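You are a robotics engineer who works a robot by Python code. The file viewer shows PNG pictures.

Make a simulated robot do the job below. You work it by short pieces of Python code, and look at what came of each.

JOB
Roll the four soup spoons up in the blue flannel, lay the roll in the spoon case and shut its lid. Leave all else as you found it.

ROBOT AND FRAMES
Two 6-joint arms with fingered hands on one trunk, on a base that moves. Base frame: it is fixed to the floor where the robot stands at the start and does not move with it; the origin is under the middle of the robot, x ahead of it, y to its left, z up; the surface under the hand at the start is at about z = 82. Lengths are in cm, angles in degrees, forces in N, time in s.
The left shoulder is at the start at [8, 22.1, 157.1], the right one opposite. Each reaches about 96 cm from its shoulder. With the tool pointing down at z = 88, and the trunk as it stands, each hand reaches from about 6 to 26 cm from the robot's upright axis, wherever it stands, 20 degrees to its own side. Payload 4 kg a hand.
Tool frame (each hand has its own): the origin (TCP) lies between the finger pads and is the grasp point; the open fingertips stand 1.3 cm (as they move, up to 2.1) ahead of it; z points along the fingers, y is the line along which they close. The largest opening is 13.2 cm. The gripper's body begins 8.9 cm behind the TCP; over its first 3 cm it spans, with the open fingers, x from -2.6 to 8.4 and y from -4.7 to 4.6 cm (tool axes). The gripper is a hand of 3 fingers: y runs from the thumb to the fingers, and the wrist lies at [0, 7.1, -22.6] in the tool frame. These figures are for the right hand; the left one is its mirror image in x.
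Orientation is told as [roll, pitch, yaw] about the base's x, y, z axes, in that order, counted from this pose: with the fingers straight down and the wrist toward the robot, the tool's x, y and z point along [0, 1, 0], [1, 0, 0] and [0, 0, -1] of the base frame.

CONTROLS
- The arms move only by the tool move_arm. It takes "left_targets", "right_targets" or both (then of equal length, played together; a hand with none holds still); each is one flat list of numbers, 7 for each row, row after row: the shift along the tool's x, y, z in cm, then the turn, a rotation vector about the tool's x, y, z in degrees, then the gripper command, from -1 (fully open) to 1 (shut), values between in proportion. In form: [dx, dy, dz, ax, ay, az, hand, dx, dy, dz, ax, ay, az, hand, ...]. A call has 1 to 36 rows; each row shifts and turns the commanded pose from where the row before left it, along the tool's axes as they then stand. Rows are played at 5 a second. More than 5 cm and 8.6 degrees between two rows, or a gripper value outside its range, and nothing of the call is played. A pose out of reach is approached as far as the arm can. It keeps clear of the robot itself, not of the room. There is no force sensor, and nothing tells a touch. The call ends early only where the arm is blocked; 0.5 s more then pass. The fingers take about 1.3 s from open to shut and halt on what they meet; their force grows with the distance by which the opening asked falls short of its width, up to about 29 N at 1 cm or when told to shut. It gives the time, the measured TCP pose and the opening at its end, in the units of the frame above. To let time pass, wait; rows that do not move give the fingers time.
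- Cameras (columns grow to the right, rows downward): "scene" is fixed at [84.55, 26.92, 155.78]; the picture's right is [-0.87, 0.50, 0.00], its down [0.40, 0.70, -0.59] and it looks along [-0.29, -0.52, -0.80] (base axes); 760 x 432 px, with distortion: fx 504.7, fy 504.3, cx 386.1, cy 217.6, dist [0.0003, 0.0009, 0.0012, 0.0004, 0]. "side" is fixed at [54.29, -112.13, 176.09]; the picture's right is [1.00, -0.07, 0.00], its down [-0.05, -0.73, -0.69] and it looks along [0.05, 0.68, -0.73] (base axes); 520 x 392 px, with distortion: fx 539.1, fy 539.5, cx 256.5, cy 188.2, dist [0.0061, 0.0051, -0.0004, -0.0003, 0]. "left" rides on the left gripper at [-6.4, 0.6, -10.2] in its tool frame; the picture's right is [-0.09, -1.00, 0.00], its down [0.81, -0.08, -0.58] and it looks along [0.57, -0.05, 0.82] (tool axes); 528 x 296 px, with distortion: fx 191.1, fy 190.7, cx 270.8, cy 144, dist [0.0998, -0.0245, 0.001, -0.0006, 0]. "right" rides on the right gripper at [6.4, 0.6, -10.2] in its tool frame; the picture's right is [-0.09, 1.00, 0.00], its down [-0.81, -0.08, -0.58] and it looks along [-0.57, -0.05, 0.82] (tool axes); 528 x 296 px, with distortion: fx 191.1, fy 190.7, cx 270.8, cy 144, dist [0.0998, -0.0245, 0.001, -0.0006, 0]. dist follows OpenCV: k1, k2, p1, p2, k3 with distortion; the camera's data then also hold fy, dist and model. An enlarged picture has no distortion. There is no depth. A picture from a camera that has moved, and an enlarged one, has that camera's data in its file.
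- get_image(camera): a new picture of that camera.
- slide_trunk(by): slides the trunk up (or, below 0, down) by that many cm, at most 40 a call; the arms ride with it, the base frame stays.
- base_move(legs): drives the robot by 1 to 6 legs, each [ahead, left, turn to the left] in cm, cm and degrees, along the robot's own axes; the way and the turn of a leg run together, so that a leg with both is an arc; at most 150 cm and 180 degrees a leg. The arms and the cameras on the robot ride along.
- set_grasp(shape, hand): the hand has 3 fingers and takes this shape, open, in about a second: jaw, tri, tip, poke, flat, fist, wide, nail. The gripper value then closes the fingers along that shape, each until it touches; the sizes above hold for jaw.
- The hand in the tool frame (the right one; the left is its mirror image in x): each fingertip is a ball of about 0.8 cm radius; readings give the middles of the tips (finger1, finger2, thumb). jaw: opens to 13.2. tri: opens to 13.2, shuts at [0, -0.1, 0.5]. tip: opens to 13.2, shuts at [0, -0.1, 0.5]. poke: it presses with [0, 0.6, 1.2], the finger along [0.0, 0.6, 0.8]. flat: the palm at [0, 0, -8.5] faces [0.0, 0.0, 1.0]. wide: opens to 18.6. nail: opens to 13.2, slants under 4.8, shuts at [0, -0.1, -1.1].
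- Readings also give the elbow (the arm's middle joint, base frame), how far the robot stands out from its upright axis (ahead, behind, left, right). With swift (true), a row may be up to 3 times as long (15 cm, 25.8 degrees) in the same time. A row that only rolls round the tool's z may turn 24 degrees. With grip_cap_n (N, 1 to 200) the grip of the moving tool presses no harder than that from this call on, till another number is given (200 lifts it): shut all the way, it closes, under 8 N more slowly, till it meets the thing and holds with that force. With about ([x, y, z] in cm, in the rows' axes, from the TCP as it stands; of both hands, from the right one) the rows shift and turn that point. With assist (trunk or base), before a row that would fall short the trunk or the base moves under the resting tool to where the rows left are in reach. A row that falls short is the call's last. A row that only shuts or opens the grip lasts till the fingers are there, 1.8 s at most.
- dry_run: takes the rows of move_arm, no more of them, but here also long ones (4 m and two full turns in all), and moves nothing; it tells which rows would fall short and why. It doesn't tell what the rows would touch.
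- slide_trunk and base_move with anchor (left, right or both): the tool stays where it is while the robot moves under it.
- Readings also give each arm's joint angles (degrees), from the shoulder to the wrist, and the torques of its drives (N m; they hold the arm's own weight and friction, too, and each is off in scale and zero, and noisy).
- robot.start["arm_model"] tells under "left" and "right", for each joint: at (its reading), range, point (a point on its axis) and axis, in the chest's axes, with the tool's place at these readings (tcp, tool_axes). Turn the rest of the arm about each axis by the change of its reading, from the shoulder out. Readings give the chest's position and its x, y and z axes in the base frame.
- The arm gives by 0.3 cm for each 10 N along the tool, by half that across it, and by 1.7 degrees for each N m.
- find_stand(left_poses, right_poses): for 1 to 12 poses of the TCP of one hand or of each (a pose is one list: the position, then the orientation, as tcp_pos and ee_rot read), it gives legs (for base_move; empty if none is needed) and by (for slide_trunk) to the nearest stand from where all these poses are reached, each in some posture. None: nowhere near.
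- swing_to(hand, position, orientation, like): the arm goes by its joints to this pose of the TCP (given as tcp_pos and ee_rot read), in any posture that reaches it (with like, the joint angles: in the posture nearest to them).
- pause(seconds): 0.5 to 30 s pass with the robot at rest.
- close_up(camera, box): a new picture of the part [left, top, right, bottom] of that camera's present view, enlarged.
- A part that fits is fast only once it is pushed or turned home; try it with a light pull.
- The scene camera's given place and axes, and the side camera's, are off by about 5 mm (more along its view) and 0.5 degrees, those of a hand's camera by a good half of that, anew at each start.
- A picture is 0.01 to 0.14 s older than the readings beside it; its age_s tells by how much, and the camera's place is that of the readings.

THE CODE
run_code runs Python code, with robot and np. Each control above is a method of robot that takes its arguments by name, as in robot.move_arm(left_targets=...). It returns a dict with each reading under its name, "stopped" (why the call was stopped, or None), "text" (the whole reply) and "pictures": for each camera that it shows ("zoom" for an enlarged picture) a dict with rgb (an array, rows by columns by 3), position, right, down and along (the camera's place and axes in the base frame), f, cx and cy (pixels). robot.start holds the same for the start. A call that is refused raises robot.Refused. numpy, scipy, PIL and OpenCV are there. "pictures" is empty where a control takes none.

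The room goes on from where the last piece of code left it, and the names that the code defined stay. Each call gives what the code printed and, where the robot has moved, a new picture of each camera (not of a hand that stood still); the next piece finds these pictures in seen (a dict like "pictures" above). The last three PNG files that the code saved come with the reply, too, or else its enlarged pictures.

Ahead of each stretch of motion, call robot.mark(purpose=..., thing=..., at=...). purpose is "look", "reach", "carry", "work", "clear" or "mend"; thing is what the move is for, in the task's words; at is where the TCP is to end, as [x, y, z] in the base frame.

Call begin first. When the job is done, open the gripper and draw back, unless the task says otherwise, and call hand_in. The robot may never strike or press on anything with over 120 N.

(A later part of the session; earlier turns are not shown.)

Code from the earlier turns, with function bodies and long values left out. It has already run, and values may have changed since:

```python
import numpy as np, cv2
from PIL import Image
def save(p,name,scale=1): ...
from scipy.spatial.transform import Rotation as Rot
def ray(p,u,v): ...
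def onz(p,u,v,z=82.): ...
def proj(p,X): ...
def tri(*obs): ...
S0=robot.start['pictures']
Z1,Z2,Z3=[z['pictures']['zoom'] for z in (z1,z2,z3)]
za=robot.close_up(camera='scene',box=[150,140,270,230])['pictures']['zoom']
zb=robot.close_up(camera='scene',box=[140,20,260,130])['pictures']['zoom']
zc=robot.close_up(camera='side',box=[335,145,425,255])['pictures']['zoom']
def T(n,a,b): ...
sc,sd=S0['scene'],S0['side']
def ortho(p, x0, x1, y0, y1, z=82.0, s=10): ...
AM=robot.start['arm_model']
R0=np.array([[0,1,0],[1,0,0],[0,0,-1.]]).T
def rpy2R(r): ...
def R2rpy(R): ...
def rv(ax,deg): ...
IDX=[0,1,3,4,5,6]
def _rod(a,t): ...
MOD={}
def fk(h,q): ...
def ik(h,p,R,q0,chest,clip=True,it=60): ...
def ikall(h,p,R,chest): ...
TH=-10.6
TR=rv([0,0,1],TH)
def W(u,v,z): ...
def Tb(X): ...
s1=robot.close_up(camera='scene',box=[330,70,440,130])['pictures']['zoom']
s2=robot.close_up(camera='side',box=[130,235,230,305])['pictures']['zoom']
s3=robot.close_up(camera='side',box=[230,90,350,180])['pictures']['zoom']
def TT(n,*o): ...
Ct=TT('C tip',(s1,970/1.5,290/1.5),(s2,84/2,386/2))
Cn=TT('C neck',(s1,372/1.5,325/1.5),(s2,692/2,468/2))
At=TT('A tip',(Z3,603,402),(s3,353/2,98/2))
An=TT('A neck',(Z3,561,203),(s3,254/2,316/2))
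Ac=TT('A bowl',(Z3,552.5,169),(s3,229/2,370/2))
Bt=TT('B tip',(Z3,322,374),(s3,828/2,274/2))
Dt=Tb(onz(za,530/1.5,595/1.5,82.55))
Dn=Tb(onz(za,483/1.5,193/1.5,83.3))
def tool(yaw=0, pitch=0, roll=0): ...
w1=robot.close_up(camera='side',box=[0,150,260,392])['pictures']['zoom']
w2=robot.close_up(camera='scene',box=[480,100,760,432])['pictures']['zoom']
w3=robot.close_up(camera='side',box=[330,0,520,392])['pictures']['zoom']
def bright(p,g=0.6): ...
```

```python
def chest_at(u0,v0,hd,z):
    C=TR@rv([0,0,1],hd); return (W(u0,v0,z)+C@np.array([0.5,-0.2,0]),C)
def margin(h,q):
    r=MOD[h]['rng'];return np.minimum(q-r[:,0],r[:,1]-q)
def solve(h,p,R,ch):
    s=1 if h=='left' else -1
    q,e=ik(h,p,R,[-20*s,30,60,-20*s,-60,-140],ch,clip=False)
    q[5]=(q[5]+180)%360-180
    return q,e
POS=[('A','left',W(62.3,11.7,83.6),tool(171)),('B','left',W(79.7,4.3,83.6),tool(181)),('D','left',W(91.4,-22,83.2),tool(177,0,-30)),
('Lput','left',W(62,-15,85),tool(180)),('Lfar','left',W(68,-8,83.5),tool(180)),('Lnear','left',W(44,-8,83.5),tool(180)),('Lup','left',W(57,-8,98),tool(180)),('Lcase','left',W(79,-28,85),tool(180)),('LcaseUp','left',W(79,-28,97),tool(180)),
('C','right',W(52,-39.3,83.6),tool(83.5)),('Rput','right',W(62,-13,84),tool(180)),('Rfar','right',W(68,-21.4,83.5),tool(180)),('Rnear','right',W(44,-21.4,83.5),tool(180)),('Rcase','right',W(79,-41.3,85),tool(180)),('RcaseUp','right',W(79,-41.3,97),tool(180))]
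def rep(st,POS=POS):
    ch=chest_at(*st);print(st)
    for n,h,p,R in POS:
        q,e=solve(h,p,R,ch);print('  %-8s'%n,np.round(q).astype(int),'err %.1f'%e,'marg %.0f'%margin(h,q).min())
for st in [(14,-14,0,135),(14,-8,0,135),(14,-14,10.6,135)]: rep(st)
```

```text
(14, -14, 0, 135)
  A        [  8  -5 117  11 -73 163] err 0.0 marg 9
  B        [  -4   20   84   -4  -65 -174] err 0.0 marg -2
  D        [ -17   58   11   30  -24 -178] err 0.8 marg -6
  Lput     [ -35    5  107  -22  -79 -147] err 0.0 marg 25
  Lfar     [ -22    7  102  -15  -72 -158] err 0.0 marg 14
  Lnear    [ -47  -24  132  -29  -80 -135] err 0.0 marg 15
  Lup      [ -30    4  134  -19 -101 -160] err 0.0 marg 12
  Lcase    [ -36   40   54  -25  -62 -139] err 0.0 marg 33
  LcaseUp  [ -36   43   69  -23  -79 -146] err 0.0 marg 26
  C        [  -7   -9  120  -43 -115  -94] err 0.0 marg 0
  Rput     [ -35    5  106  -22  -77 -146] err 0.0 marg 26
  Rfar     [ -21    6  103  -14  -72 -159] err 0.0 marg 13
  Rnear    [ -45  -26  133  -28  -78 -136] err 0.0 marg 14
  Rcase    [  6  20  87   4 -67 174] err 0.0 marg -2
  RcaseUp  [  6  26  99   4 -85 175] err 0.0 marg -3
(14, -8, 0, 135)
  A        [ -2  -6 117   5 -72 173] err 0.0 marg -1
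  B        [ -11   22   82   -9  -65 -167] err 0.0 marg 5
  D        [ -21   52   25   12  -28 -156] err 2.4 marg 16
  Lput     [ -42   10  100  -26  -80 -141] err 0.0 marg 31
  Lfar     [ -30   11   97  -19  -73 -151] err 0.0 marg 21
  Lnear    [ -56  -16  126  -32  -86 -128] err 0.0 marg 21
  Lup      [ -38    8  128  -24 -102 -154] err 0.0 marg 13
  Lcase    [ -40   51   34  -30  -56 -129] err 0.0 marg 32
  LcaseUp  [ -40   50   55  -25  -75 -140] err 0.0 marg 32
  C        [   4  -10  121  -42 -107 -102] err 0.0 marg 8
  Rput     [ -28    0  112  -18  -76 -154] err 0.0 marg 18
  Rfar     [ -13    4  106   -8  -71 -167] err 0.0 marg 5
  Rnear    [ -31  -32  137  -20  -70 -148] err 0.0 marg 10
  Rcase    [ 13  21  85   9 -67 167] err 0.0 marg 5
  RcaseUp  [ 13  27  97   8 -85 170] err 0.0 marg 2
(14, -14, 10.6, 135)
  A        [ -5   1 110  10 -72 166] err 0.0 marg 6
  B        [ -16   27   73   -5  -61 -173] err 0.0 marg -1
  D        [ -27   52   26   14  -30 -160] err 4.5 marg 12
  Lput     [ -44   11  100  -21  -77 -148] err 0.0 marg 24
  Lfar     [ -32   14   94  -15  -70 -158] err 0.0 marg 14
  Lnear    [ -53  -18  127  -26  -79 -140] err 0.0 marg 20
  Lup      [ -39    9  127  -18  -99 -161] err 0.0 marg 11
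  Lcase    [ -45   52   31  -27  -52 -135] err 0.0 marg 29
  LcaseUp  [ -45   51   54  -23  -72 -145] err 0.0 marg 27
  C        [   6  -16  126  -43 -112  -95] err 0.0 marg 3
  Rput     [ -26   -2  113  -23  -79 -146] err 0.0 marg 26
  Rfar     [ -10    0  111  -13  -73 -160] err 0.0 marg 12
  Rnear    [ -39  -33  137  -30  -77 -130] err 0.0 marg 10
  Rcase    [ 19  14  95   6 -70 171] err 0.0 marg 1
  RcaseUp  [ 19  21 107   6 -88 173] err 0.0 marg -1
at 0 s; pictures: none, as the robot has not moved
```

```python
X,e=tri((w1,247/2,259/2),(w2,810/1.6,342/1.6))
print('column corners?',X,e)
X,e=tri((w1,218/2,468/2),(w2,810/1.6,342/1.6));print(X,e)
X2,e=tri((w1,263/2,262/2),(w2,950/1.6,492/1.6));print(X2,e)
zb_=X[2]
print('base left edge',onz(w1,380/2,187/2,zb_),'right edge',onz(w1,250/2,560/2,zb_),'front left',onz(w1,490/2,200/2,zb_),'rear',onz(w1,30/2,490/2,zb_),onz(w2,1066/1.6,490/1.6,zb_),onz(w2,880/1.6,648/1.6,zb_))
print('leg',Tb(onz(w1,435/2,645/2,76)),Tb(onz(w1,497/2,650/2,76)),Tb(onz(w1,540/2,655/2,70)))
print('chair foot',Tb(onz(w2,868/1.6,220/1.6,0)))
POS2=[('A0','left',W(62.3,11.7,83.6),tool(-9)),('A0up','left',W(62.3,11.7,90),tool(-9)),('A0t','left',W(62.3,11.7,83.6),tool(-9,12)),('A0tup','left',W(62.3,11.7,90),tool(-9,12)),('C','right',W(52,-39.3,83.6),tool(83.5)),('Lput','left',W(62,-12,84),tool(180)),('Rput','right',W(62,-12,84),tool(180))]
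def solve(h,p,R,ch):
    s=1 if h=='left' else -1
    best=None
    for j7 in (-140,-20):
        q,e=ik(h,p,R,[-20*s,30,60,-20*s,-70,j7],ch,clip=False)
        q[5]=(q[5]+180)%360-180
        if best is None or e<best[1]-0.1:best=(q,e)
    return best
for z in (157,150,142): rep((17,-8,0,z),POS2)
for z in (135,130): rep((17,-8,0,z),POS[1:])
```

```text
column corners? [ 5.25 -6.08 46.8 ] [3.4, 3.4]
[ -5.32 -12.82  25.32] [0.2, 0.2]
[-5.34 13.58 25.37] [0.16, 0.16]
base left edge [ 6.3  23.76 25.32] right edge [ -0.1  -23.54  25.32] front left [19.06 20.92 25.32] rear [-23.22 -14.23  25.32] [-18.99  20.97  25.32] [16.87 23.64 25.32]
leg [ 41.08 -53.34  76.  ] [ 44.95 -53.22  76.  ] [ 46.07 -50.41  70.  ]
chair foot [-43.56 -43.93   0.  ]
(17, -8, 0, 157)
  A0       [  -4   15   54   -3 -109   -4] err 0.0 marg 6
  A0up     [  -4   11   71   -4 -122   -5] err 0.0 marg -7
  A0t      [  -4   33   20   -3 -105   -5] err 0.0 marg 10
  A0tup    [  -4   21   54   -3 -127   -6] err 0.0 marg -12
  C        [  4 -12  85 -41 -79 -78] err 0.0 marg 36
  Lput     [ -41    6   66  -36  -47 -120] err 0.0 marg 52
  Rput     [ -31   -1   76  -29  -43 -132] err 0.0 marg 40
(17, -8, 0, 150)
  A0       [  -4   11   73   -4 -123   -5] err 0.0 marg -8
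  A0up     [  -4    9   85   -4 -134   -6] err 0.0 marg -19
  A0t      [  -4   20   56   -3 -128   -6] err 0.0 marg -13
  A0tup    [  -4   17   71   -4 -140   -8] err 0.0 marg -25
  C        [  4 -15 100 -40 -88 -85] err 0.0 marg 27
  Lput     [ -41    3   83  -30  -58 -129] err 0.0 marg 43
  Rput     [ -31   -4   91  -24  -54 -140] err 0.0 marg 32
(17, -8, 0, 142)
  A0       [  -4    9   88   -4 -137   -7] err 0.0 marg -22
  A0up     [  -4   10   97   -5 -147   -8] err 0.0 marg -32
  A0t      [  -4   17   74   -4 -143   -8] err 0.0 marg -28
  A0tup    [  -4   17   85   -6 -154  -10] err 0.0 marg -39
  C        [  4 -16 114 -40 -98 -94] err 0.0 marg 17
  Lput     [ -41    2   97  -27  -69 -136] err 0.0 marg 36
  Rput     [ -31   -5  105  -21  -66 -146] err 0.0 marg 26
(17, -8, 0, 135)
  B        [ -12   17   89   -9  -67 -167] err 0.0 marg 5
  D        [ -22   53   22   18  -26 -162] err 0.0 marg 10
  Lput     [ -44    7  105  -27  -82 -139] err 0.0 marg 33
  Lfar     [ -32    7  102  -20  -75 -149] err 0.0 marg 23
  Lnear    [ -62  -19  128  -34  -88 -124] err 0.0 marg 19
  Lup      [ -42    5  132  -26 -104 -152] err 0.0 marg 11
  Lcase    [ -42   44   48  -29  -63 -131] err 0.0 marg 41
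  LcaseUp  [ -42   46   64  -26  -79 -140] err 0.0 marg 32
  C        [   4  -14  125  -42 -107 -102] err 0.0 marg 8
  Rput     [ -30   -4  116  -19  -77 -152] err 0.0 marg 20
  Rfar     [ -14   -1  111   -9  -72 -166] err 0.0 marg 6
  Rnear    [ -37  -37  139  -24  -70 -141] err 0.0 marg 8
  Rcase    [ 13  17  92   9 -70 166] err 0.0 marg 6
  RcaseUp  [ 13  23 103   9 -87 169] err 0.0 marg 3
(17, -8, 0, 130)
  B        [ -12   19   95   -8  -75 -168] err 0.0 marg 4
  D        [ -22   47   42   12  -40 -155] err 0.0 marg 17
  Lput     [ -44   10  110  -27  -89 -143] err 0.0 marg 26
  Lfar     [ -32    9  108  -20  -82 -152] err 0.0 marg 20
  Lnear    [ -62  -16  135  -35  -96 -129] err 0.0 marg 12
  Lup      [ -42   12  135  -27 -112 -157] err 0.0 marg 3
  Lcase    [ -42   43   56  -27  -70 -136] err 0.0 marg 36
  LcaseUp  [ -42   48   68  -26  -85 -143] err 0.0 marg 29
  C        [   4  -12  131  -44 -113 -109] err 0.0 marg 2
  Rput     [ -30   -1  122  -19  -85 -154] err 0.0 marg 18
  Rfar     [ -14    2  117   -9  -80 -168] err 0.0 marg 4
  Rnear    [ -36  -35  146  -23  -78 -145] err 0.0 marg 1
  Rcase    [ 13  19  97   9 -77 168] err 0.0 marg 4
  RcaseUp  [ 13  28 106   9 -94 170] err 0.0 marg 2
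at 0 s; pictures: none, as the robot has not moved
```

```python
from scipy.spatial.transform import Slerp
from scipy.interpolate import PchipInterpolator
ST=dict(robot.start); CMD={}
def G(w,full=13.2): return float(np.clip(1-2*w/full,-1,1))
def meas(h): return np.array(ST[h+'_tcp_pos'],float),rpy2R(ST[h+'_ee_rot'])
def sync(h=None):
    for k in ([h] if h else ['left','right']):
        g=CMD[k][2] if k in CMD else -1.
        CMD[k]=(*meas(k),g)
def chest(): return np.array(ST['chest position'],float),np.array(ST['chest axes'],float).T
def upd(r):
    global ST
    ST=dict(ST);ST.update({k:v for k,v in r.items() if k!='pictures'})
    if r.get('stopped'): print('STOPPED',r['stopped'])
    return r
def ang(R): return np.degrees(np.linalg.norm(Rot.from_matrix(R).as_rotvec()))
def show(hs=('left','right')):
    for h in hs:
        p,R=meas(h)
        print(h,'tab',Tb(p),'err',Tb(p-CMD[h][0]),'%.1fdeg'%ang(CMD[h][1].T@R),'w',ST[h+'_width'],'q',np.round(ST[h+'_joint angles']).astype(int)[IDX],'tips',np.array(ST[h+'_fingertips']).tolist())
    print('t',ST['t'])
def tips(h):
    p,R=meas(h);return np.array([Tb(p+R@np.array(t)) for t in ST[h+'_fingertips']])
def path(h,wps,start=None):
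    """wps: list of (rows, table pos or None, R or None, grip or None); smooth curve through them, one pose per row"""
    p0,Rr,g0=start or CMD[h]
    ts=[0];P=[Tb(p0)];Rs=[Rr];gs=[g0]
    for n,p,R,g in wps:
        ts.append(ts[-1]+n);P.append(P[-1] if p is None else np.array(p,float));Rs.append(Rs[-1] if R is None else R);gs.append(gs[-1] if g is None else g)
    ts=np.array(ts,float);t=np.arange(1,ts[-1]+1)
    Pi=PchipInterpolator(ts,np.array(P))(t) if len(ts)>2 else np.array([P[0]+(P[1]-P[0])*k/ts[-1] for k in t])
    Ri=Slerp(ts,Rot.from_matrix(np.array(Rs)))(t).as_matrix();gi=np.interp(t,ts,gs)
    return [(W(*a),b,float(c)) for a,b,c in zip(Pi,Ri,gi)]
def rows(h,ps):
    p,R,_=CMD[h];out=[]
    for a,b,g in ps:
        out.append([*(R.T@(a-p)),*np.degrees(Rot.from_matrix(R.T@b).as_rotvec()),g]);p,R=a,b
    return np.array(out)
def check(h,ps,verbose=True):
    q=np.array(ST[h+'_joint angles'],float)[IDX];ch=chest();Q=[];E=[]
    for a,b,g in ps:
        q,e=ik(h,a,b,q,ch,clip=False);Q.append(q);E.append(e)
    Q=np.array(Q);r=rows(h,ps);mg=np.array([margin(h,q) for q in Q])
    if verbose: print(h,len(ps),'rows; max step %.1f cm %.1f deg'%(np.linalg.norm(r[:,:3],axis=1).max(),np.linalg.norm(r[:,3:6],axis=1).max()),'ik err %.2f'%max(E),'margins',np.round(mg.min(0)).astype(int),'end q',np.round(Q[-1]).astype(int))
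    return Q
def pad(L,Rr):
    n=max(len(L or []),len(Rr or []))
    return [None if x is None else list(x)+[x[-1]]*(n-len(x)) for x in (L,Rr)]
def args(L,Rr):
    L,Rr=pad(L,Rr);kw={}
    if L: kw['left_targets']=[float(x) for x in rows('left',L).ravel()]
    if Rr: kw['right_targets']=[float(x) for x in rows('right',Rr).ravel()]
    return kw
def dry(L=None,Rr=None):
    if L: check('left',L)
    if Rr: check('right',Rr)
    r=robot.dry_run(**args(L,Rr));print(r['text'])
def go(L=None,Rr=None,**kw):
    r=upd(robot.move_arm(**args(L,Rr),**kw))
    if L: CMD['left']=L[-1]
    if Rr: CMD['right']=Rr[-1]
    extra=[l for l in r['text'].split('\n') if not any(l.startswith(k) for k in ('t:','left_','right_','trunk','robot x','stands','chest'))]
    if extra: print(extra)
    show([h for h,x in (('left',L),('right',Rr)) if x]);return r
def mark(purpose,thing,at): robot.mark(purpose=purpose,thing=thing,at=[float(round(x,1)) for x in W(*at)])
sync()
mark('reach','soup spoons',(62.5,13.1,83.5))
r=upd(robot.base_move(legs=[[15.1,-10.4,-10.7]]));sync();print(r['text']);show()
```

```text
t: 1.4
left_tcp_pos: [62.24, -21.9, 92.34]
left_ee_rot: [0.3, 0.1, -10.9]
left_width: 13.18
left_shape: jaw
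left_fingertips: [[-1.2, 7.43, 0.46], [1.25, 7.35, 0.5], [0.01, -7.45, 0.38]]
left_joint angles: [-25.6, 26.1, 0.0, 53.5, 17.9, -115.5, 28.0]
left_joint torques: [1.09, 13.97, 0.83, 7.06, 0.17, -0.56, -0.07]
left_elbow: [42.03, -3.32, 125.21]
right_tcp_pos: [45.89, -70.47, 92.14]
right_ee_rot: [0.3, 0.2, -10.8]
right_width: 13.17
right_shape: jaw
right_fingertips: [[1.26, 7.35, 0.52], [-1.23, 7.47, 0.49], [-0.01, -7.48, 0.43]]
right_joint angles: [35.8, 20.7, 0.0, 62.0, -24.3, -114.7, -39.7]
right_joint torques: [0.33, 14.38, 0.75, 7.4, -0.1, -0.52, 0.01]
right_elbow: [29.61, -46.79, 123.3]
trunk travel left (down, up): [-82.4, 1.6]
robot x, y, heading: [13.97, -11.7, -10.9]
stands out: [62.9, 29.0, 30.8, 57.6]
chest position: [14.95, -12.63, 157.04]
chest axes: [[0.9824, -0.1868, -0.0062], [0.1868, 0.9824, 0.0054], [0.0051, -0.0064, 1.0]]
left tab [ 65.21 -10.08  92.34] err [0. 0. 0.] 0.0deg w 13.18 q [ -26   26   54   18 -116   28] tips [[-1.2, 7.43, 0.46], [1.25, 7.35, 0.5], [0.01, -7.45, 0.38]]
right tab [ 58.07 -60.83  92.14] err [0. 0. 0.] 0.0deg w 13.17 q [  36   21   62  -24 -115  -40] tips [[1.26, 7.35, 0.52], [-1.23, 7.47, 0.49], [-0.01, -7.48, 0.43]]
t 1.4
at 1 s; pictures: scene, right, left, side
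```

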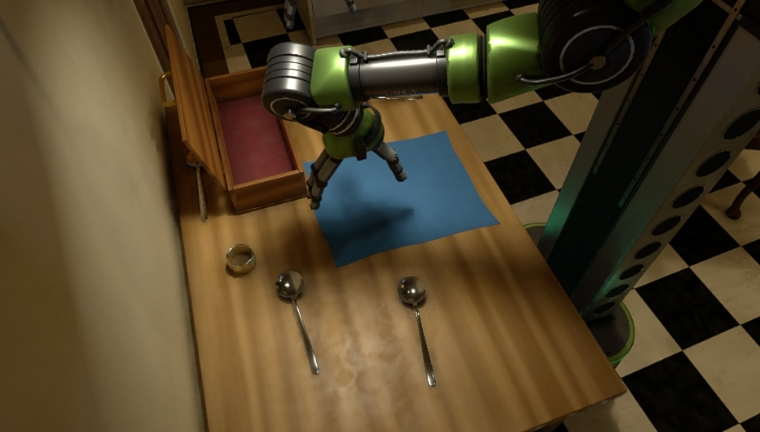

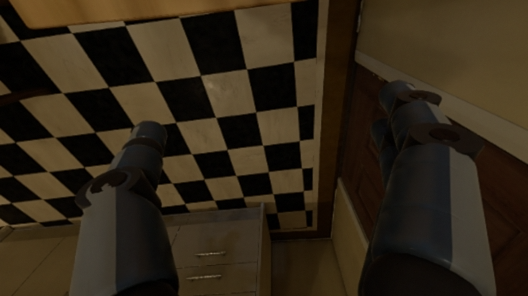

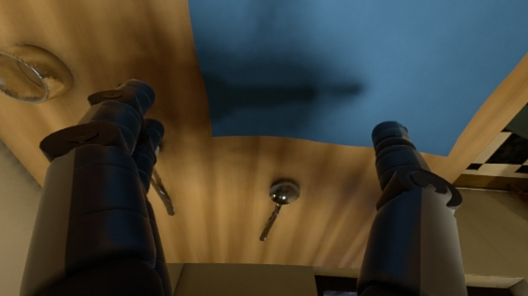

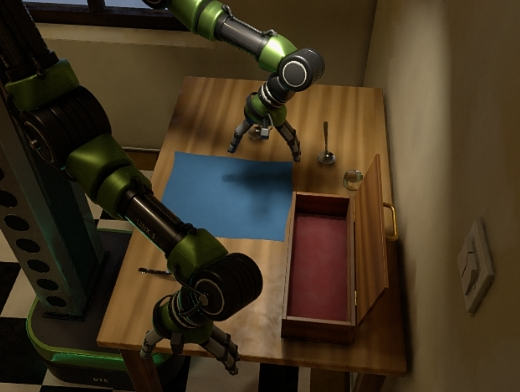

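```python
def zoom(cam,Xt,half=40):
    u,v=proj(S0[cam],W(*Xt))[0];H,Wd=S0[cam]['rgb'].shape[:2];hw=half*Wd/H
    u=np.clip(u,hw,Wd-hw);v=np.clip(v,half,H-half)
    return robot.close_up(camera=cam,box=[int(u-hw),int(v-half),int(u+hw),int(v+half)])['pictures']['zoom']
def draw(p,pts=(),balls=(),scale=1.5,g=0.8):
    im=np.ascontiguousarray(cv2.resize(bright(p,g)['rgb'],None,fx=scale,fy=scale,interpolation=cv2.INTER_CUBIC))
    for X in pts:
        u,v=(proj(p,W(*X))[0]+.5)*scale-.5;cv2.drawMarker(im,(int(round(u)),int(round(v))),(255,0,255),cv2.MARKER_CROSS,9,1)
    for X in balls:
        u,v=(proj(p,W(*X))[0]+.5)*scale-.5;d=(W(*X)-p['position'])@p['along'];cv2.circle(im,(int(round(u)),int(round(v))),int(round(0.8*p['f']/d*scale)),(0,255,0),1)
    return im
def put(name,im): Image.fromarray(im).save(name)
tp=tips('left')
put('a.png',draw(zoom('scene',tp.mean(0),45),balls=tp));put('b.png',draw(zoom('side',tp.mean(0),40),balls=tp,scale=2))
flat=dict(scene=seen['scene'],side=seen['side'])
print('cloth',[Tb(onz(seen['scene'],*x,82.1)) for x in [(499,223),(447,131),(338,267),(305,163)]],[Tb(onz(seen['side'],*x,82.1)) for x in [(175,151),(293,163),(284,240)]])
dA=(At-Ac)[:2];dA/=np.linalg.norm(dA);gA=np.r_[An[:2]+3.8*dA,83.4];yA=np.degrees(np.arctan2(dA[1],dA[0]))-90
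dC=(Ct-Cn)[:2];dC/=np.linalg.norm(dC);gC=np.r_[Cn[:2]+3.8*dC,83.4];yC=np.degrees(np.arctan2(dC[1],dC[0]))-90
print(gA,yA,gC,yC)
RA=tool(yA,-14);RC=tool(yC)
L=path('left',[(4,(63,5,91),tool(yA*.6,-12),G(7)),(4,gA+[0,0,4.5],RA,G(3.2))])
Rr=path('right',[(6,(52,-44,92),tool(yC*.55),G(6)),(5,gC+[0,0,4.5],RC,G(3.2))])
L=path('left',[(6,(63,7,90.5),tool(yA*.7,-13),G(6)),(5,gA+[0,0,4.5],RA,G(3.2))])
dry(L,Rr)
```

```text
cloth [array([41.52, -1.53, 82.1 ]), array([ 41.01, -26.33,  82.1 ]), array([71.41, -2.19, 82.1 ]), array([ 71.03, -27.25,  82.1 ])] [array([41.36, -1.52, 82.1 ]), array([71.72, -2.4 , 82.1 ]), array([ 71.47, -26.93,  82.1 ])]
[62.49 12.9  83.4 ] -8.926074744997337 [ 50.69 -39.19  83.4 ] 83.49110014542316
left 11 rows; max step 3.7 cm 2.4 deg ik err 0.01 margins [ 84  69  59 150  -3 148] end q [  -1    3   79   -5 -108   -7]
right 11 rows; max step 3.9 cm 7.7 deg ik err 0.00 margins [ 75  51  49 124   0  92] end q [  2 -15  96 -40 -86 -80]
left hand would fall short: row 1, 2, 3, 4 (row 1: joint 5 at its end (1 is at the shoulder); short by 2.5 cm and 2.0 degrees; another posture of the arm reaches the last pose; with assist the robot looks for a place from which the rows are in reach)
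left fingertips at the last pose, as now bent (base frame): [[70.0, -2.1, 89.2], [70.8, 0.2, 89.3], [56.7, 3.9, 85.8]]
right fingertips at the last pose, as now bent (base frame): [[43.5, -40.1, 87.6], [45.8, -40.8, 87.6], [40.3, -54.7, 87.8]]
at 1 s; pictures: scene, side, a.png, b.png
```

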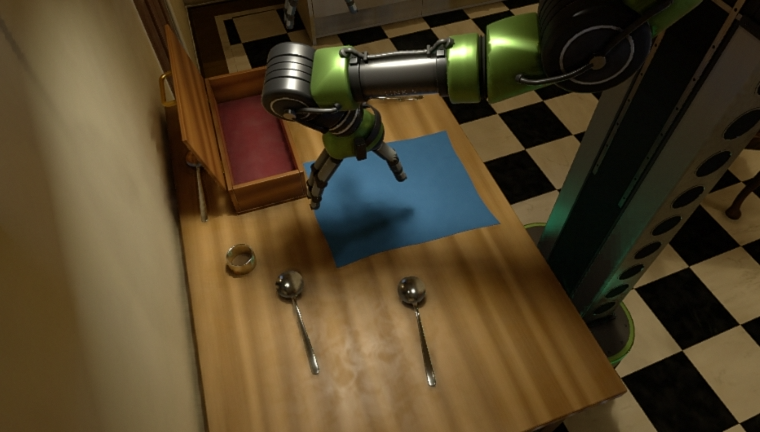

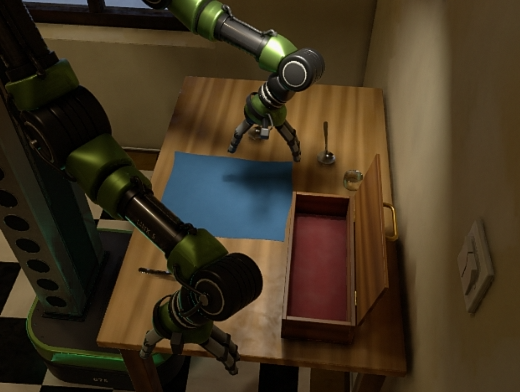

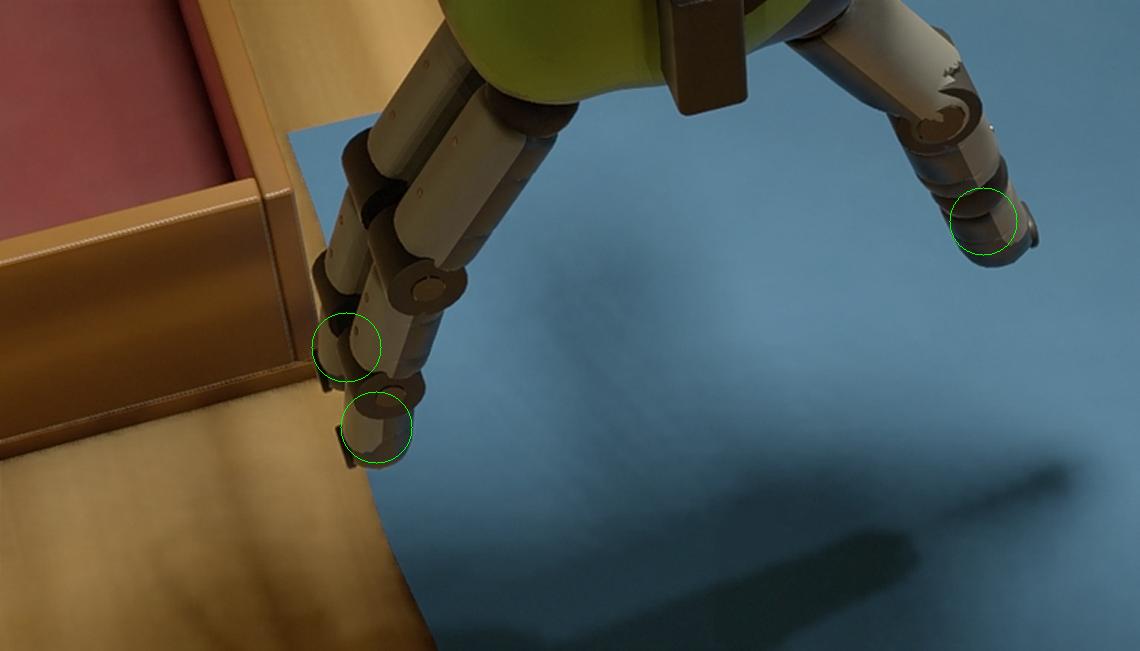

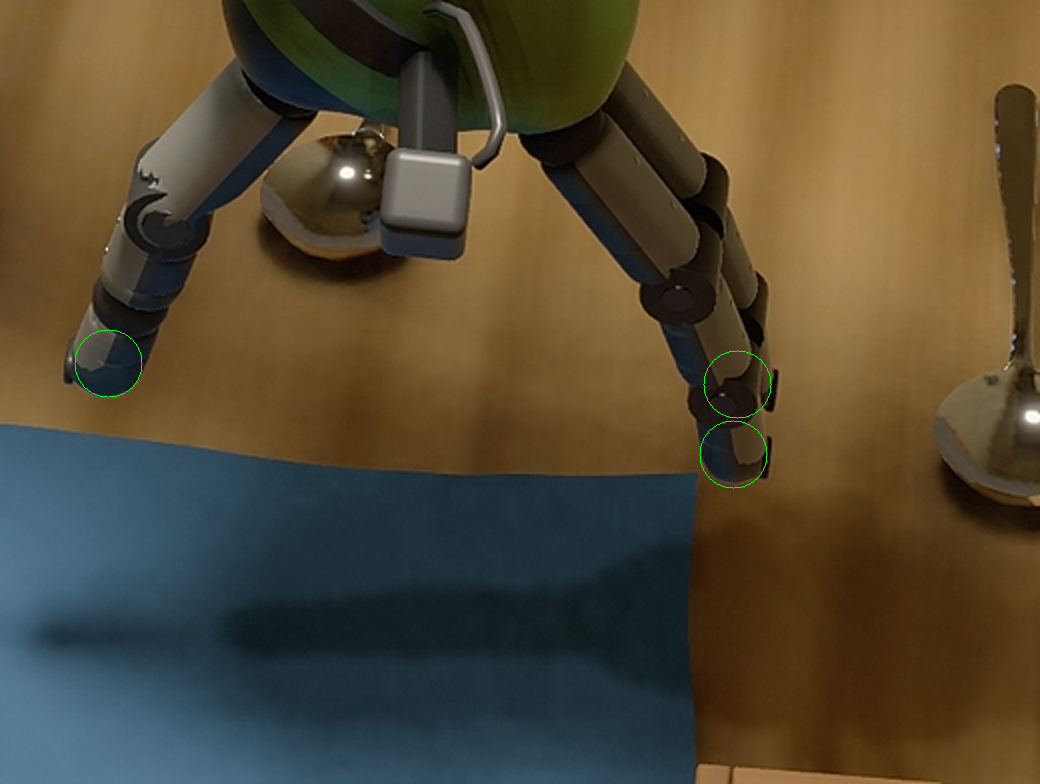

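```python
L=path('left',[(2,(66,-6.5,91),tool(-1,-11),G(11)),(4,(65,7.5,89.3),tool(yA*.7,-15),G(6)),(5,gA+[0,0,4.0],RA,G(3.2))])
Q=check('left',L);print(Q[:,4])
r=robot.dry_run(**args(L,Rr));print(r['text'])
if 'fall short' not in r['text']:
    mark('reach','soup spoons',gA+[0,0,4]);go(L,Rr)
```

```text
left 11 rows; max step 4.2 cm 5.6 deg ik err 0.02 margins [ 82  69  57 149   2 146] end q [  -1    3   78   -5 -107   -7]
[-112.75 -109.97 -110.23 -110.48 -110.11 -109.06 -108.68 -108.26 -107.82 -107.42 -107.05]
every row is in reach
left fingertips at the last pose, as now bent (base frame): [[70.0, -2.1, 88.7], [70.8, 0.2, 88.8], [56.7, 3.9, 85.3]]
right fingertips at the last pose, as now bent (base frame): [[43.5, -40.1, 87.6], [45.8, -40.8, 87.6], [40.3, -54.7, 87.8]]
["left joints allow a turn about the tool's z of: [160.0, -170.0]", "right joints allow a turn about the tool's z of: [60.0, -70.0]"]
left tab [62.13 13.05 87.49] err [-0.36  0.15  0.09] 0.2deg w 3.29 q [  -2    3   78   -5 -107   -6] tips [[-1.17, 2.45, 0.46], [1.19, 2.5, 0.45], [-0.06, -2.41, 0.44]]
right tab [ 50.77 -38.96  88.07] err [0.08 0.24 0.17] 0.4deg w 3.17 q [  2 -15  95 -40 -86 -81] tips [[1.26, 2.39, 0.54], [-1.26, 2.44, 0.55], [-0.03, -2.44, 0.43]]
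t 5.0
at 5 s; pictures: scene, right, left, side
```

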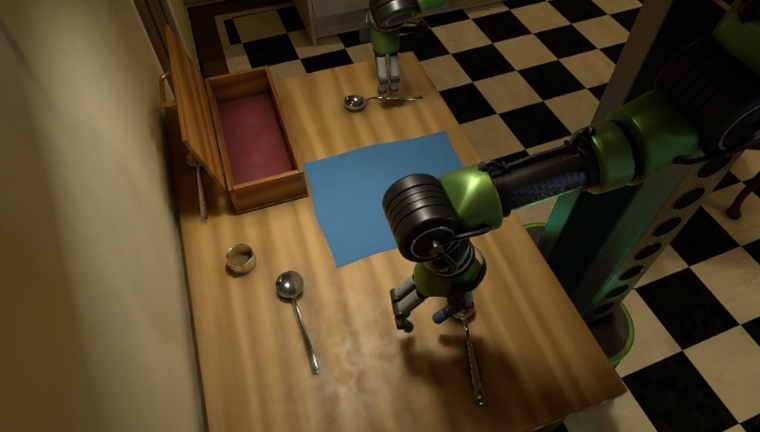

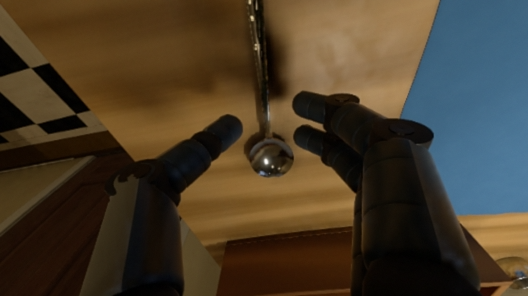

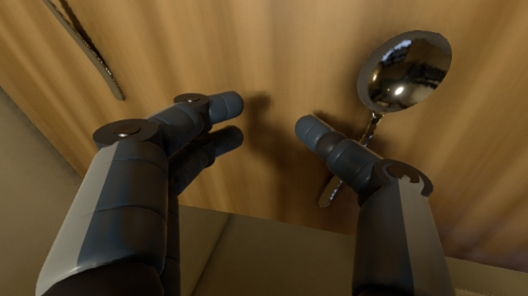

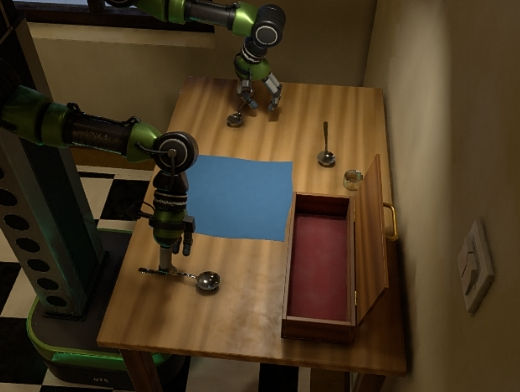

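```python
pa=zoom('scene',(59,14,83),60);pb=zoom('side',(59,14,84),35)
put('a.png',draw(pa,pts=[At,An,Ac],balls=tips('left')));put('b.png',draw(pb,pts=[At,An,Ac],balls=tips('left'),scale=2))
hl,hr=seen['left'],seen['right']
put('c.png',np.vstack([draw(hl,pts=[At,An,Ac,Bt],balls=tips('left'),scale=2),draw(hr,pts=[Ct,Cn,gC],balls=tips('right'),scale=2)]))
print(tips('left'),tips('right'))
```

```text
[[64.42 11.52 87.59]
 [64.81 13.85 87.7 ]
 [59.92 13.36 86.48]] [[ 49.79 -36.44  87.52]
 [ 52.3  -36.68  87.5 ]
 [ 50.52 -41.38  87.65]]
at 5 s; pictures: a.png, b.png, c.png
```

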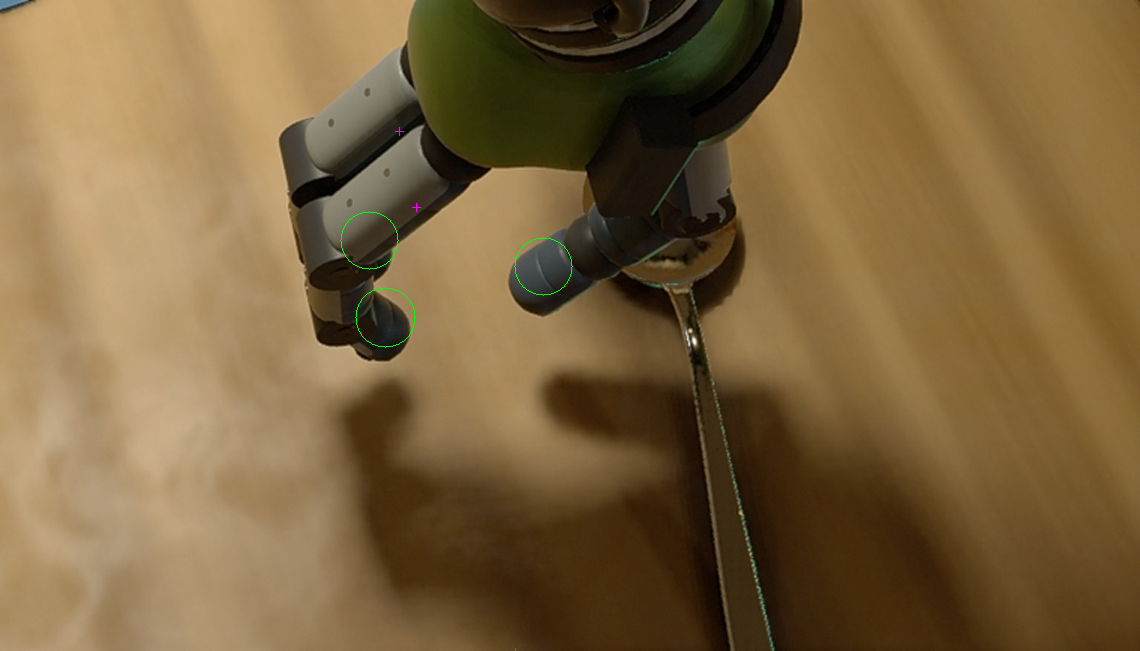

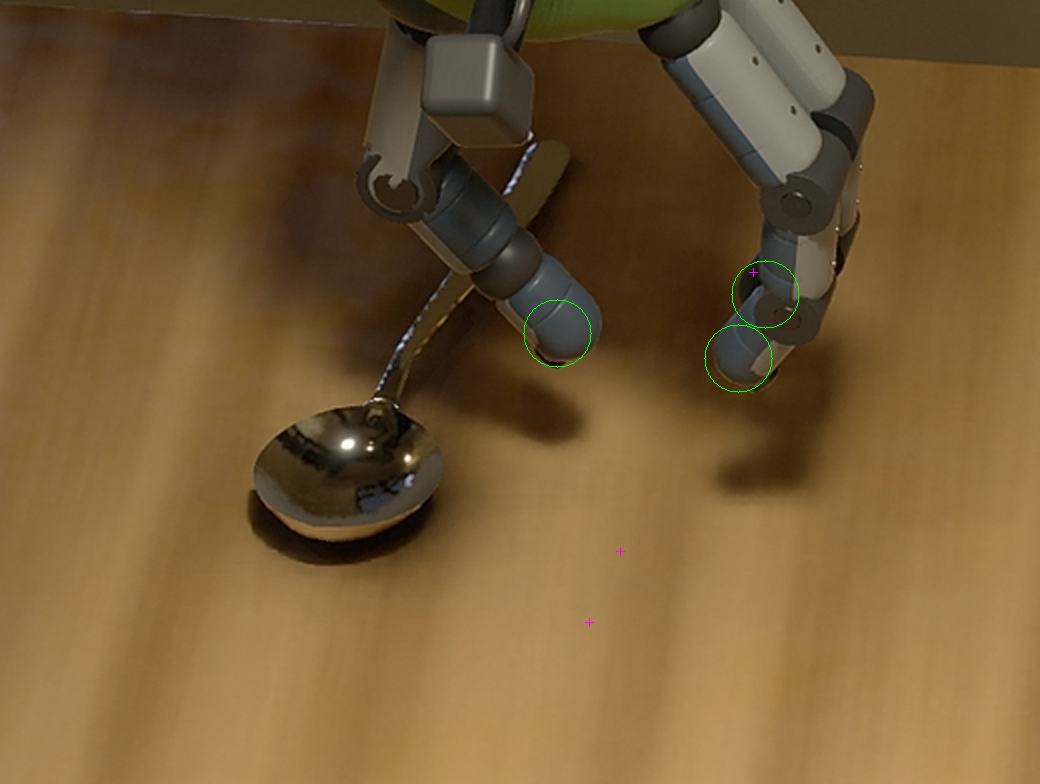

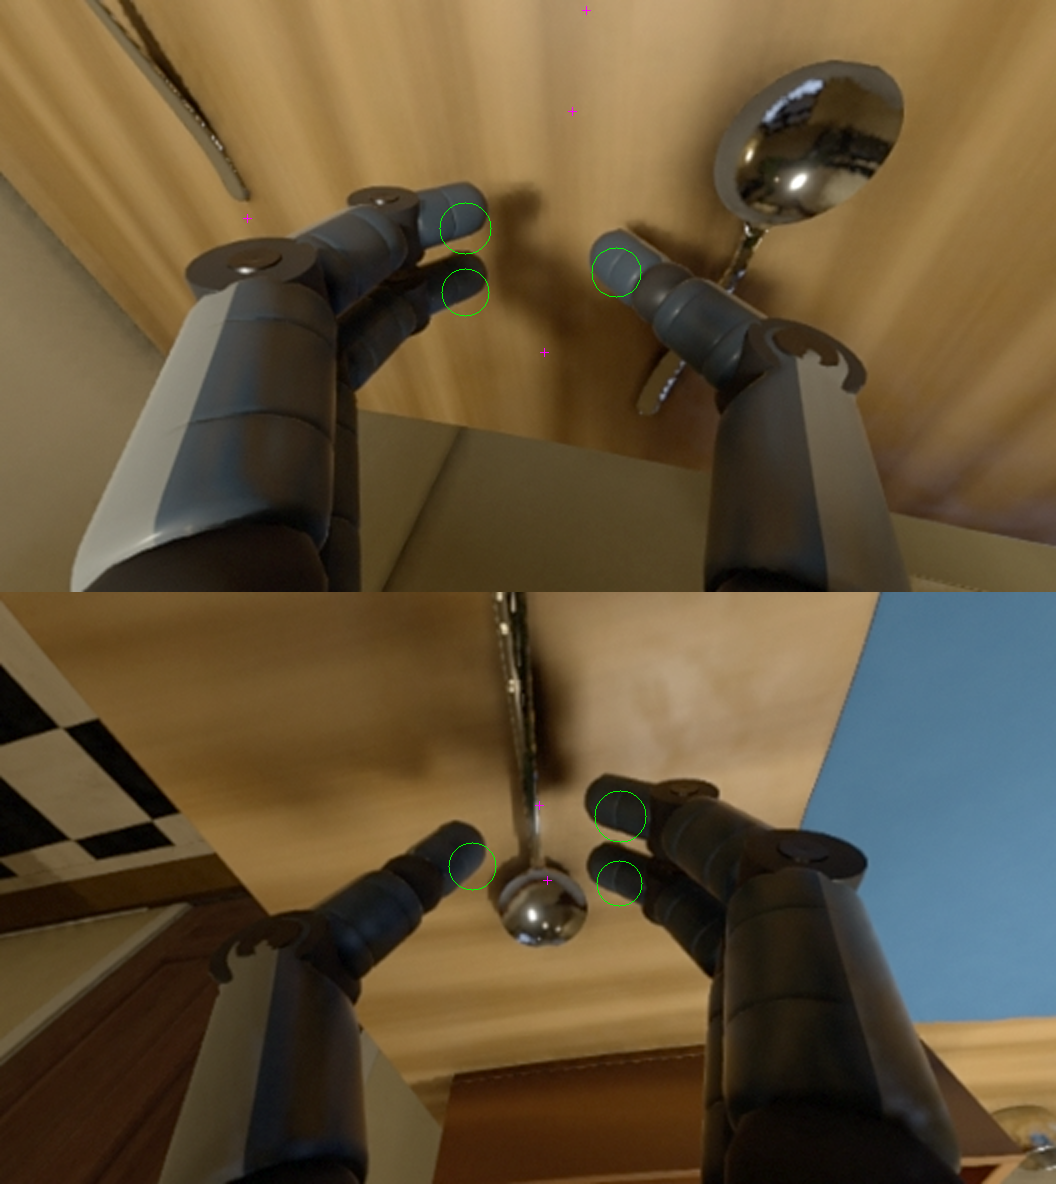

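```python
pc=zoom('scene',(57,22,82.5),30)
An=TT('A neck',(pa,678/1.5,286/1.5),(pb,383/2,401/2))
TT('A neck3',(pa,678/1.5,286/1.5),(pb,383/2,401/2),(hl,756/2,227/2))
At=TT('A tip',(seen['scene'],481.5,404.5),(pb,555/2,141/2))
TT('A tip3',(seen['scene'],481.5,404.5),(pb,555/2,141/2),(hl,647/2,414/2))
Ac=Tb(onz(pb,347/2,466/2,83.4));print(Ac,Tb(onz(hl,808/2,143/2,83.4)))
print('C by hand cam',Tb(onz(hr,537/2,(870-592)/2,83.4)),Tb(onz(hr,517/2,(690-592)/2,82.9)),Tb(onz(hr,543/2,(907-592)/2,83.4)))
p,R=meas('left')
def intool(cam,u,v,x):
    o,r=ray(cam,u,v);o=R.T@(o-p);r=R.T@r;return o+r*(x-o[0])/r[0]
print('thumb knuckle',intool(pb,395/2,190/2,-0.9),'outer',intool(pb,358/2,180/2,-0.9),'thumb dip',intool(pb,505/2,265/2,0))
print('finger pip',intool(pb,795/2,203/2,-2.1),'outer',intool(pb,832/2,205/2,-2.1),'dip',intool(pb,783/2,320/2,-2.1),'outer',intool(pb,812/2,330/2,-2.1))
put('a.png',draw(pc,pts=[At]))
```

```text
A neck base [57.26  3.49 83.49] table [55.64 13.96 83.49] [0.07, 0.07]
A neck3 base [57.09  3.19 83.3 ] table [55.53 13.64 83.3 ] [0.25, 0.38, 0.51]
A tip base [62.21 15.23 82.36] table [58.34 26.42 82.36] [0.07, 0.07]
A tip3 base [62.02 15.21 82.04] table [58.17 26.36 82.04] [0.16, 0.32, 0.37]
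[55.04 11.55 83.4 ] [54.8  10.28 83.4 ]
C by hand cam [ 53.87 -39.96  83.4 ] [ 46.49 -39.11  82.9 ] [ 56.1  -40.13  83.4 ]
thumb knuckle [-0.9  -4.91 -4.53] outer [-0.9  -5.75 -4.85] thumb dip [ 0.   -3.21 -1.56]
finger pip [-2.1   5.27 -4.63] outer [-2.1   6.13 -4.53] dip [-2.1   4.22 -1.32] outer [-2.1   4.85 -1.01]
at 5 s; pictures: a.png
```

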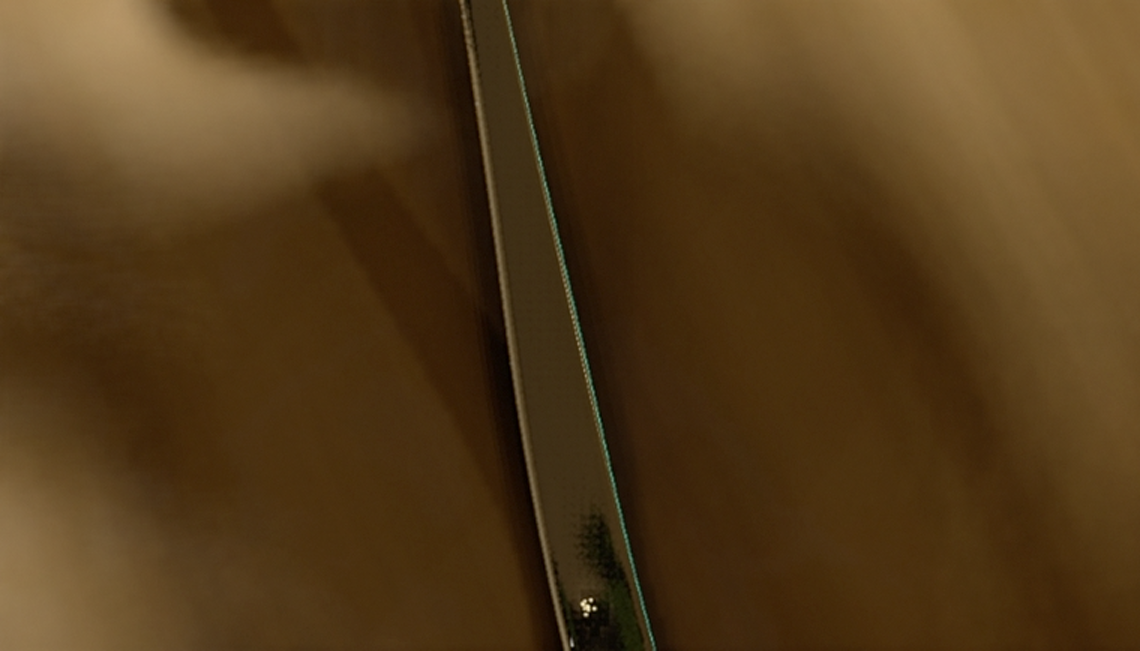

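```python
CMD['left']=(*meas('left'),G(3.2));CMD['right']=(*meas('right'),G(3.2))
An=np.array([55.62,13.9,83.45]);At=np.array([58.3,26.4,82.3])
dA=(At-An)[:2];dA/=np.linalg.norm(dA);gA=np.r_[An[:2]+3.6*dA,83.5];yA=np.degrees(np.arctan2(dA[1],dA[0]))-90
def tcp_for(mid,R,off=0.46): return np.array(mid,float)-Tb(R[:,2])*off
RA=rv([0,0,1],yA)@tool(0,-15)
gC=np.r_[Cn[:2]+3.6*dC+[0,-0.1],83.4]
tA=tcp_for(gA,RA);tC=tcp_for(gC,RC)
L=path('left',[(3,tA+[0.5,-0.3,2.6],RA,G(2.6)),(3,tA,RA,G(2.6))])
Rr=path('right',[(3,tC+[0,0,1.8],RC,G(2.8)),(3,tC,RC,G(2.8))])
dry(L,Rr)
```

```text
left 6 rows; max step 3.1 cm 1.5 deg ik err 0.01 margins [100  61  62 156   8 153] end q [   7   -4   80   -8 -100  -18]
right 6 rows; max step 0.9 cm 0.1 deg ik err 0.02 margins [104  53  54 123  31  92] end q [  3 -12  85 -41 -80 -77]
every row is in reach
left fingertips at the last pose, as now bent (base frame): [[60.3, 4.8, 84.0], [61.3, 7.0, 84.0], [56.4, 7.7, 82.9]]
right fingertips at the last pose, as now bent (base frame): [[42.2, -45.3, 83.4], [44.5, -46.0, 83.4], [41.9, -50.3, 83.5]]
at 5 s; pictures: scene, side
```

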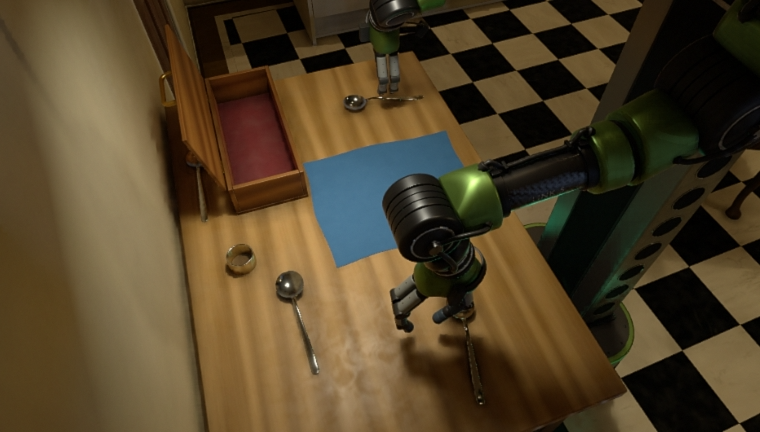

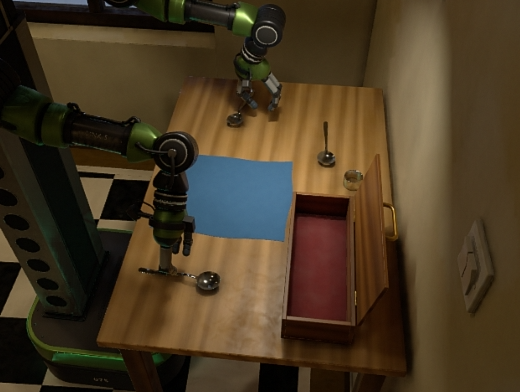

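```python
RA=rv([0,0,1],yA)@tool(0,-9);gA[2]=83.45;tA=tcp_for(gA,RA)
L=path('left',[(3,tA+[0.4,-0.2,2.7],rv([0,0,1],yA)@tool(0,-14),G(2.6)),(3,tA,RA,G(2.6))])
check('left',L)
mark('reach','soup spoons',tA)
go(L,Rr)
def grip(h,g,n=1): return [(CMD[h][0],CMD[h][1],g)]*n
go(grip('left',1),grip('right',1),grip_cap_n=10)
put('a.png',draw(zoom('scene',gA,45),balls=tips('left')));put('b.png',draw(zoom('side',gC,35),balls=tips('right'),scale=2))
```

```text
left 6 rows; max step 3.2 cm 1.7 deg ik err 0.02 margins [101  62  62 155   8 154] end q [   5    0   75   -9 -105  -17]
["left joints allow a turn about the tool's z of: [140.0, -190.0]", "right joints allow a turn about the tool's z of: [270.0, -70.0]"]
left tab [56.14 17.39 83.89] err [-0.17 -0.04 -0.01] 0.5deg w 2.57 q [   6    0   76   -9 -105  -18] tips [[-1.23, 2.0, 0.52], [1.13, 2.05, 0.48], [0.0, -2.21, 0.39]]
right tab [ 50.77 -39.3   83.84] err [-0.12  0.01 -0.02] 0.4deg w 2.8 q [  3 -13  87 -41 -80 -77] tips [[1.21, 2.23, 0.56], [-1.18, 2.11, 0.59], [-0.06, -2.27, 0.36]]
t 6.8
["left joints allow a turn about the tool's z of: [140.0, -190.0]", "right joints allow a turn about the tool's z of: [270.0, -70.0]"]
left tab [56.28 17.42 83.91] err [-0.03 -0.02  0.01] 0.5deg w 0.23 q [   6    0   76   -9 -105  -18] tips [[-1.16, 0.91, 0.51], [1.22, 0.84, 0.44], [0.03, -0.63, 0.3]]
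right tab [ 50.72 -39.28  83.86] err [-0.17  0.03  0.  ] 0.4deg w 0.25 q [  3 -13  87 -41 -80 -77] tips [[1.23, 0.83, 0.43], [-1.21, 0.73, 0.54], [-0.05, -1.07, 0.42]]
t 9.5
at 10 s; pictures: scene, right, left, side, a.png, b.png
```

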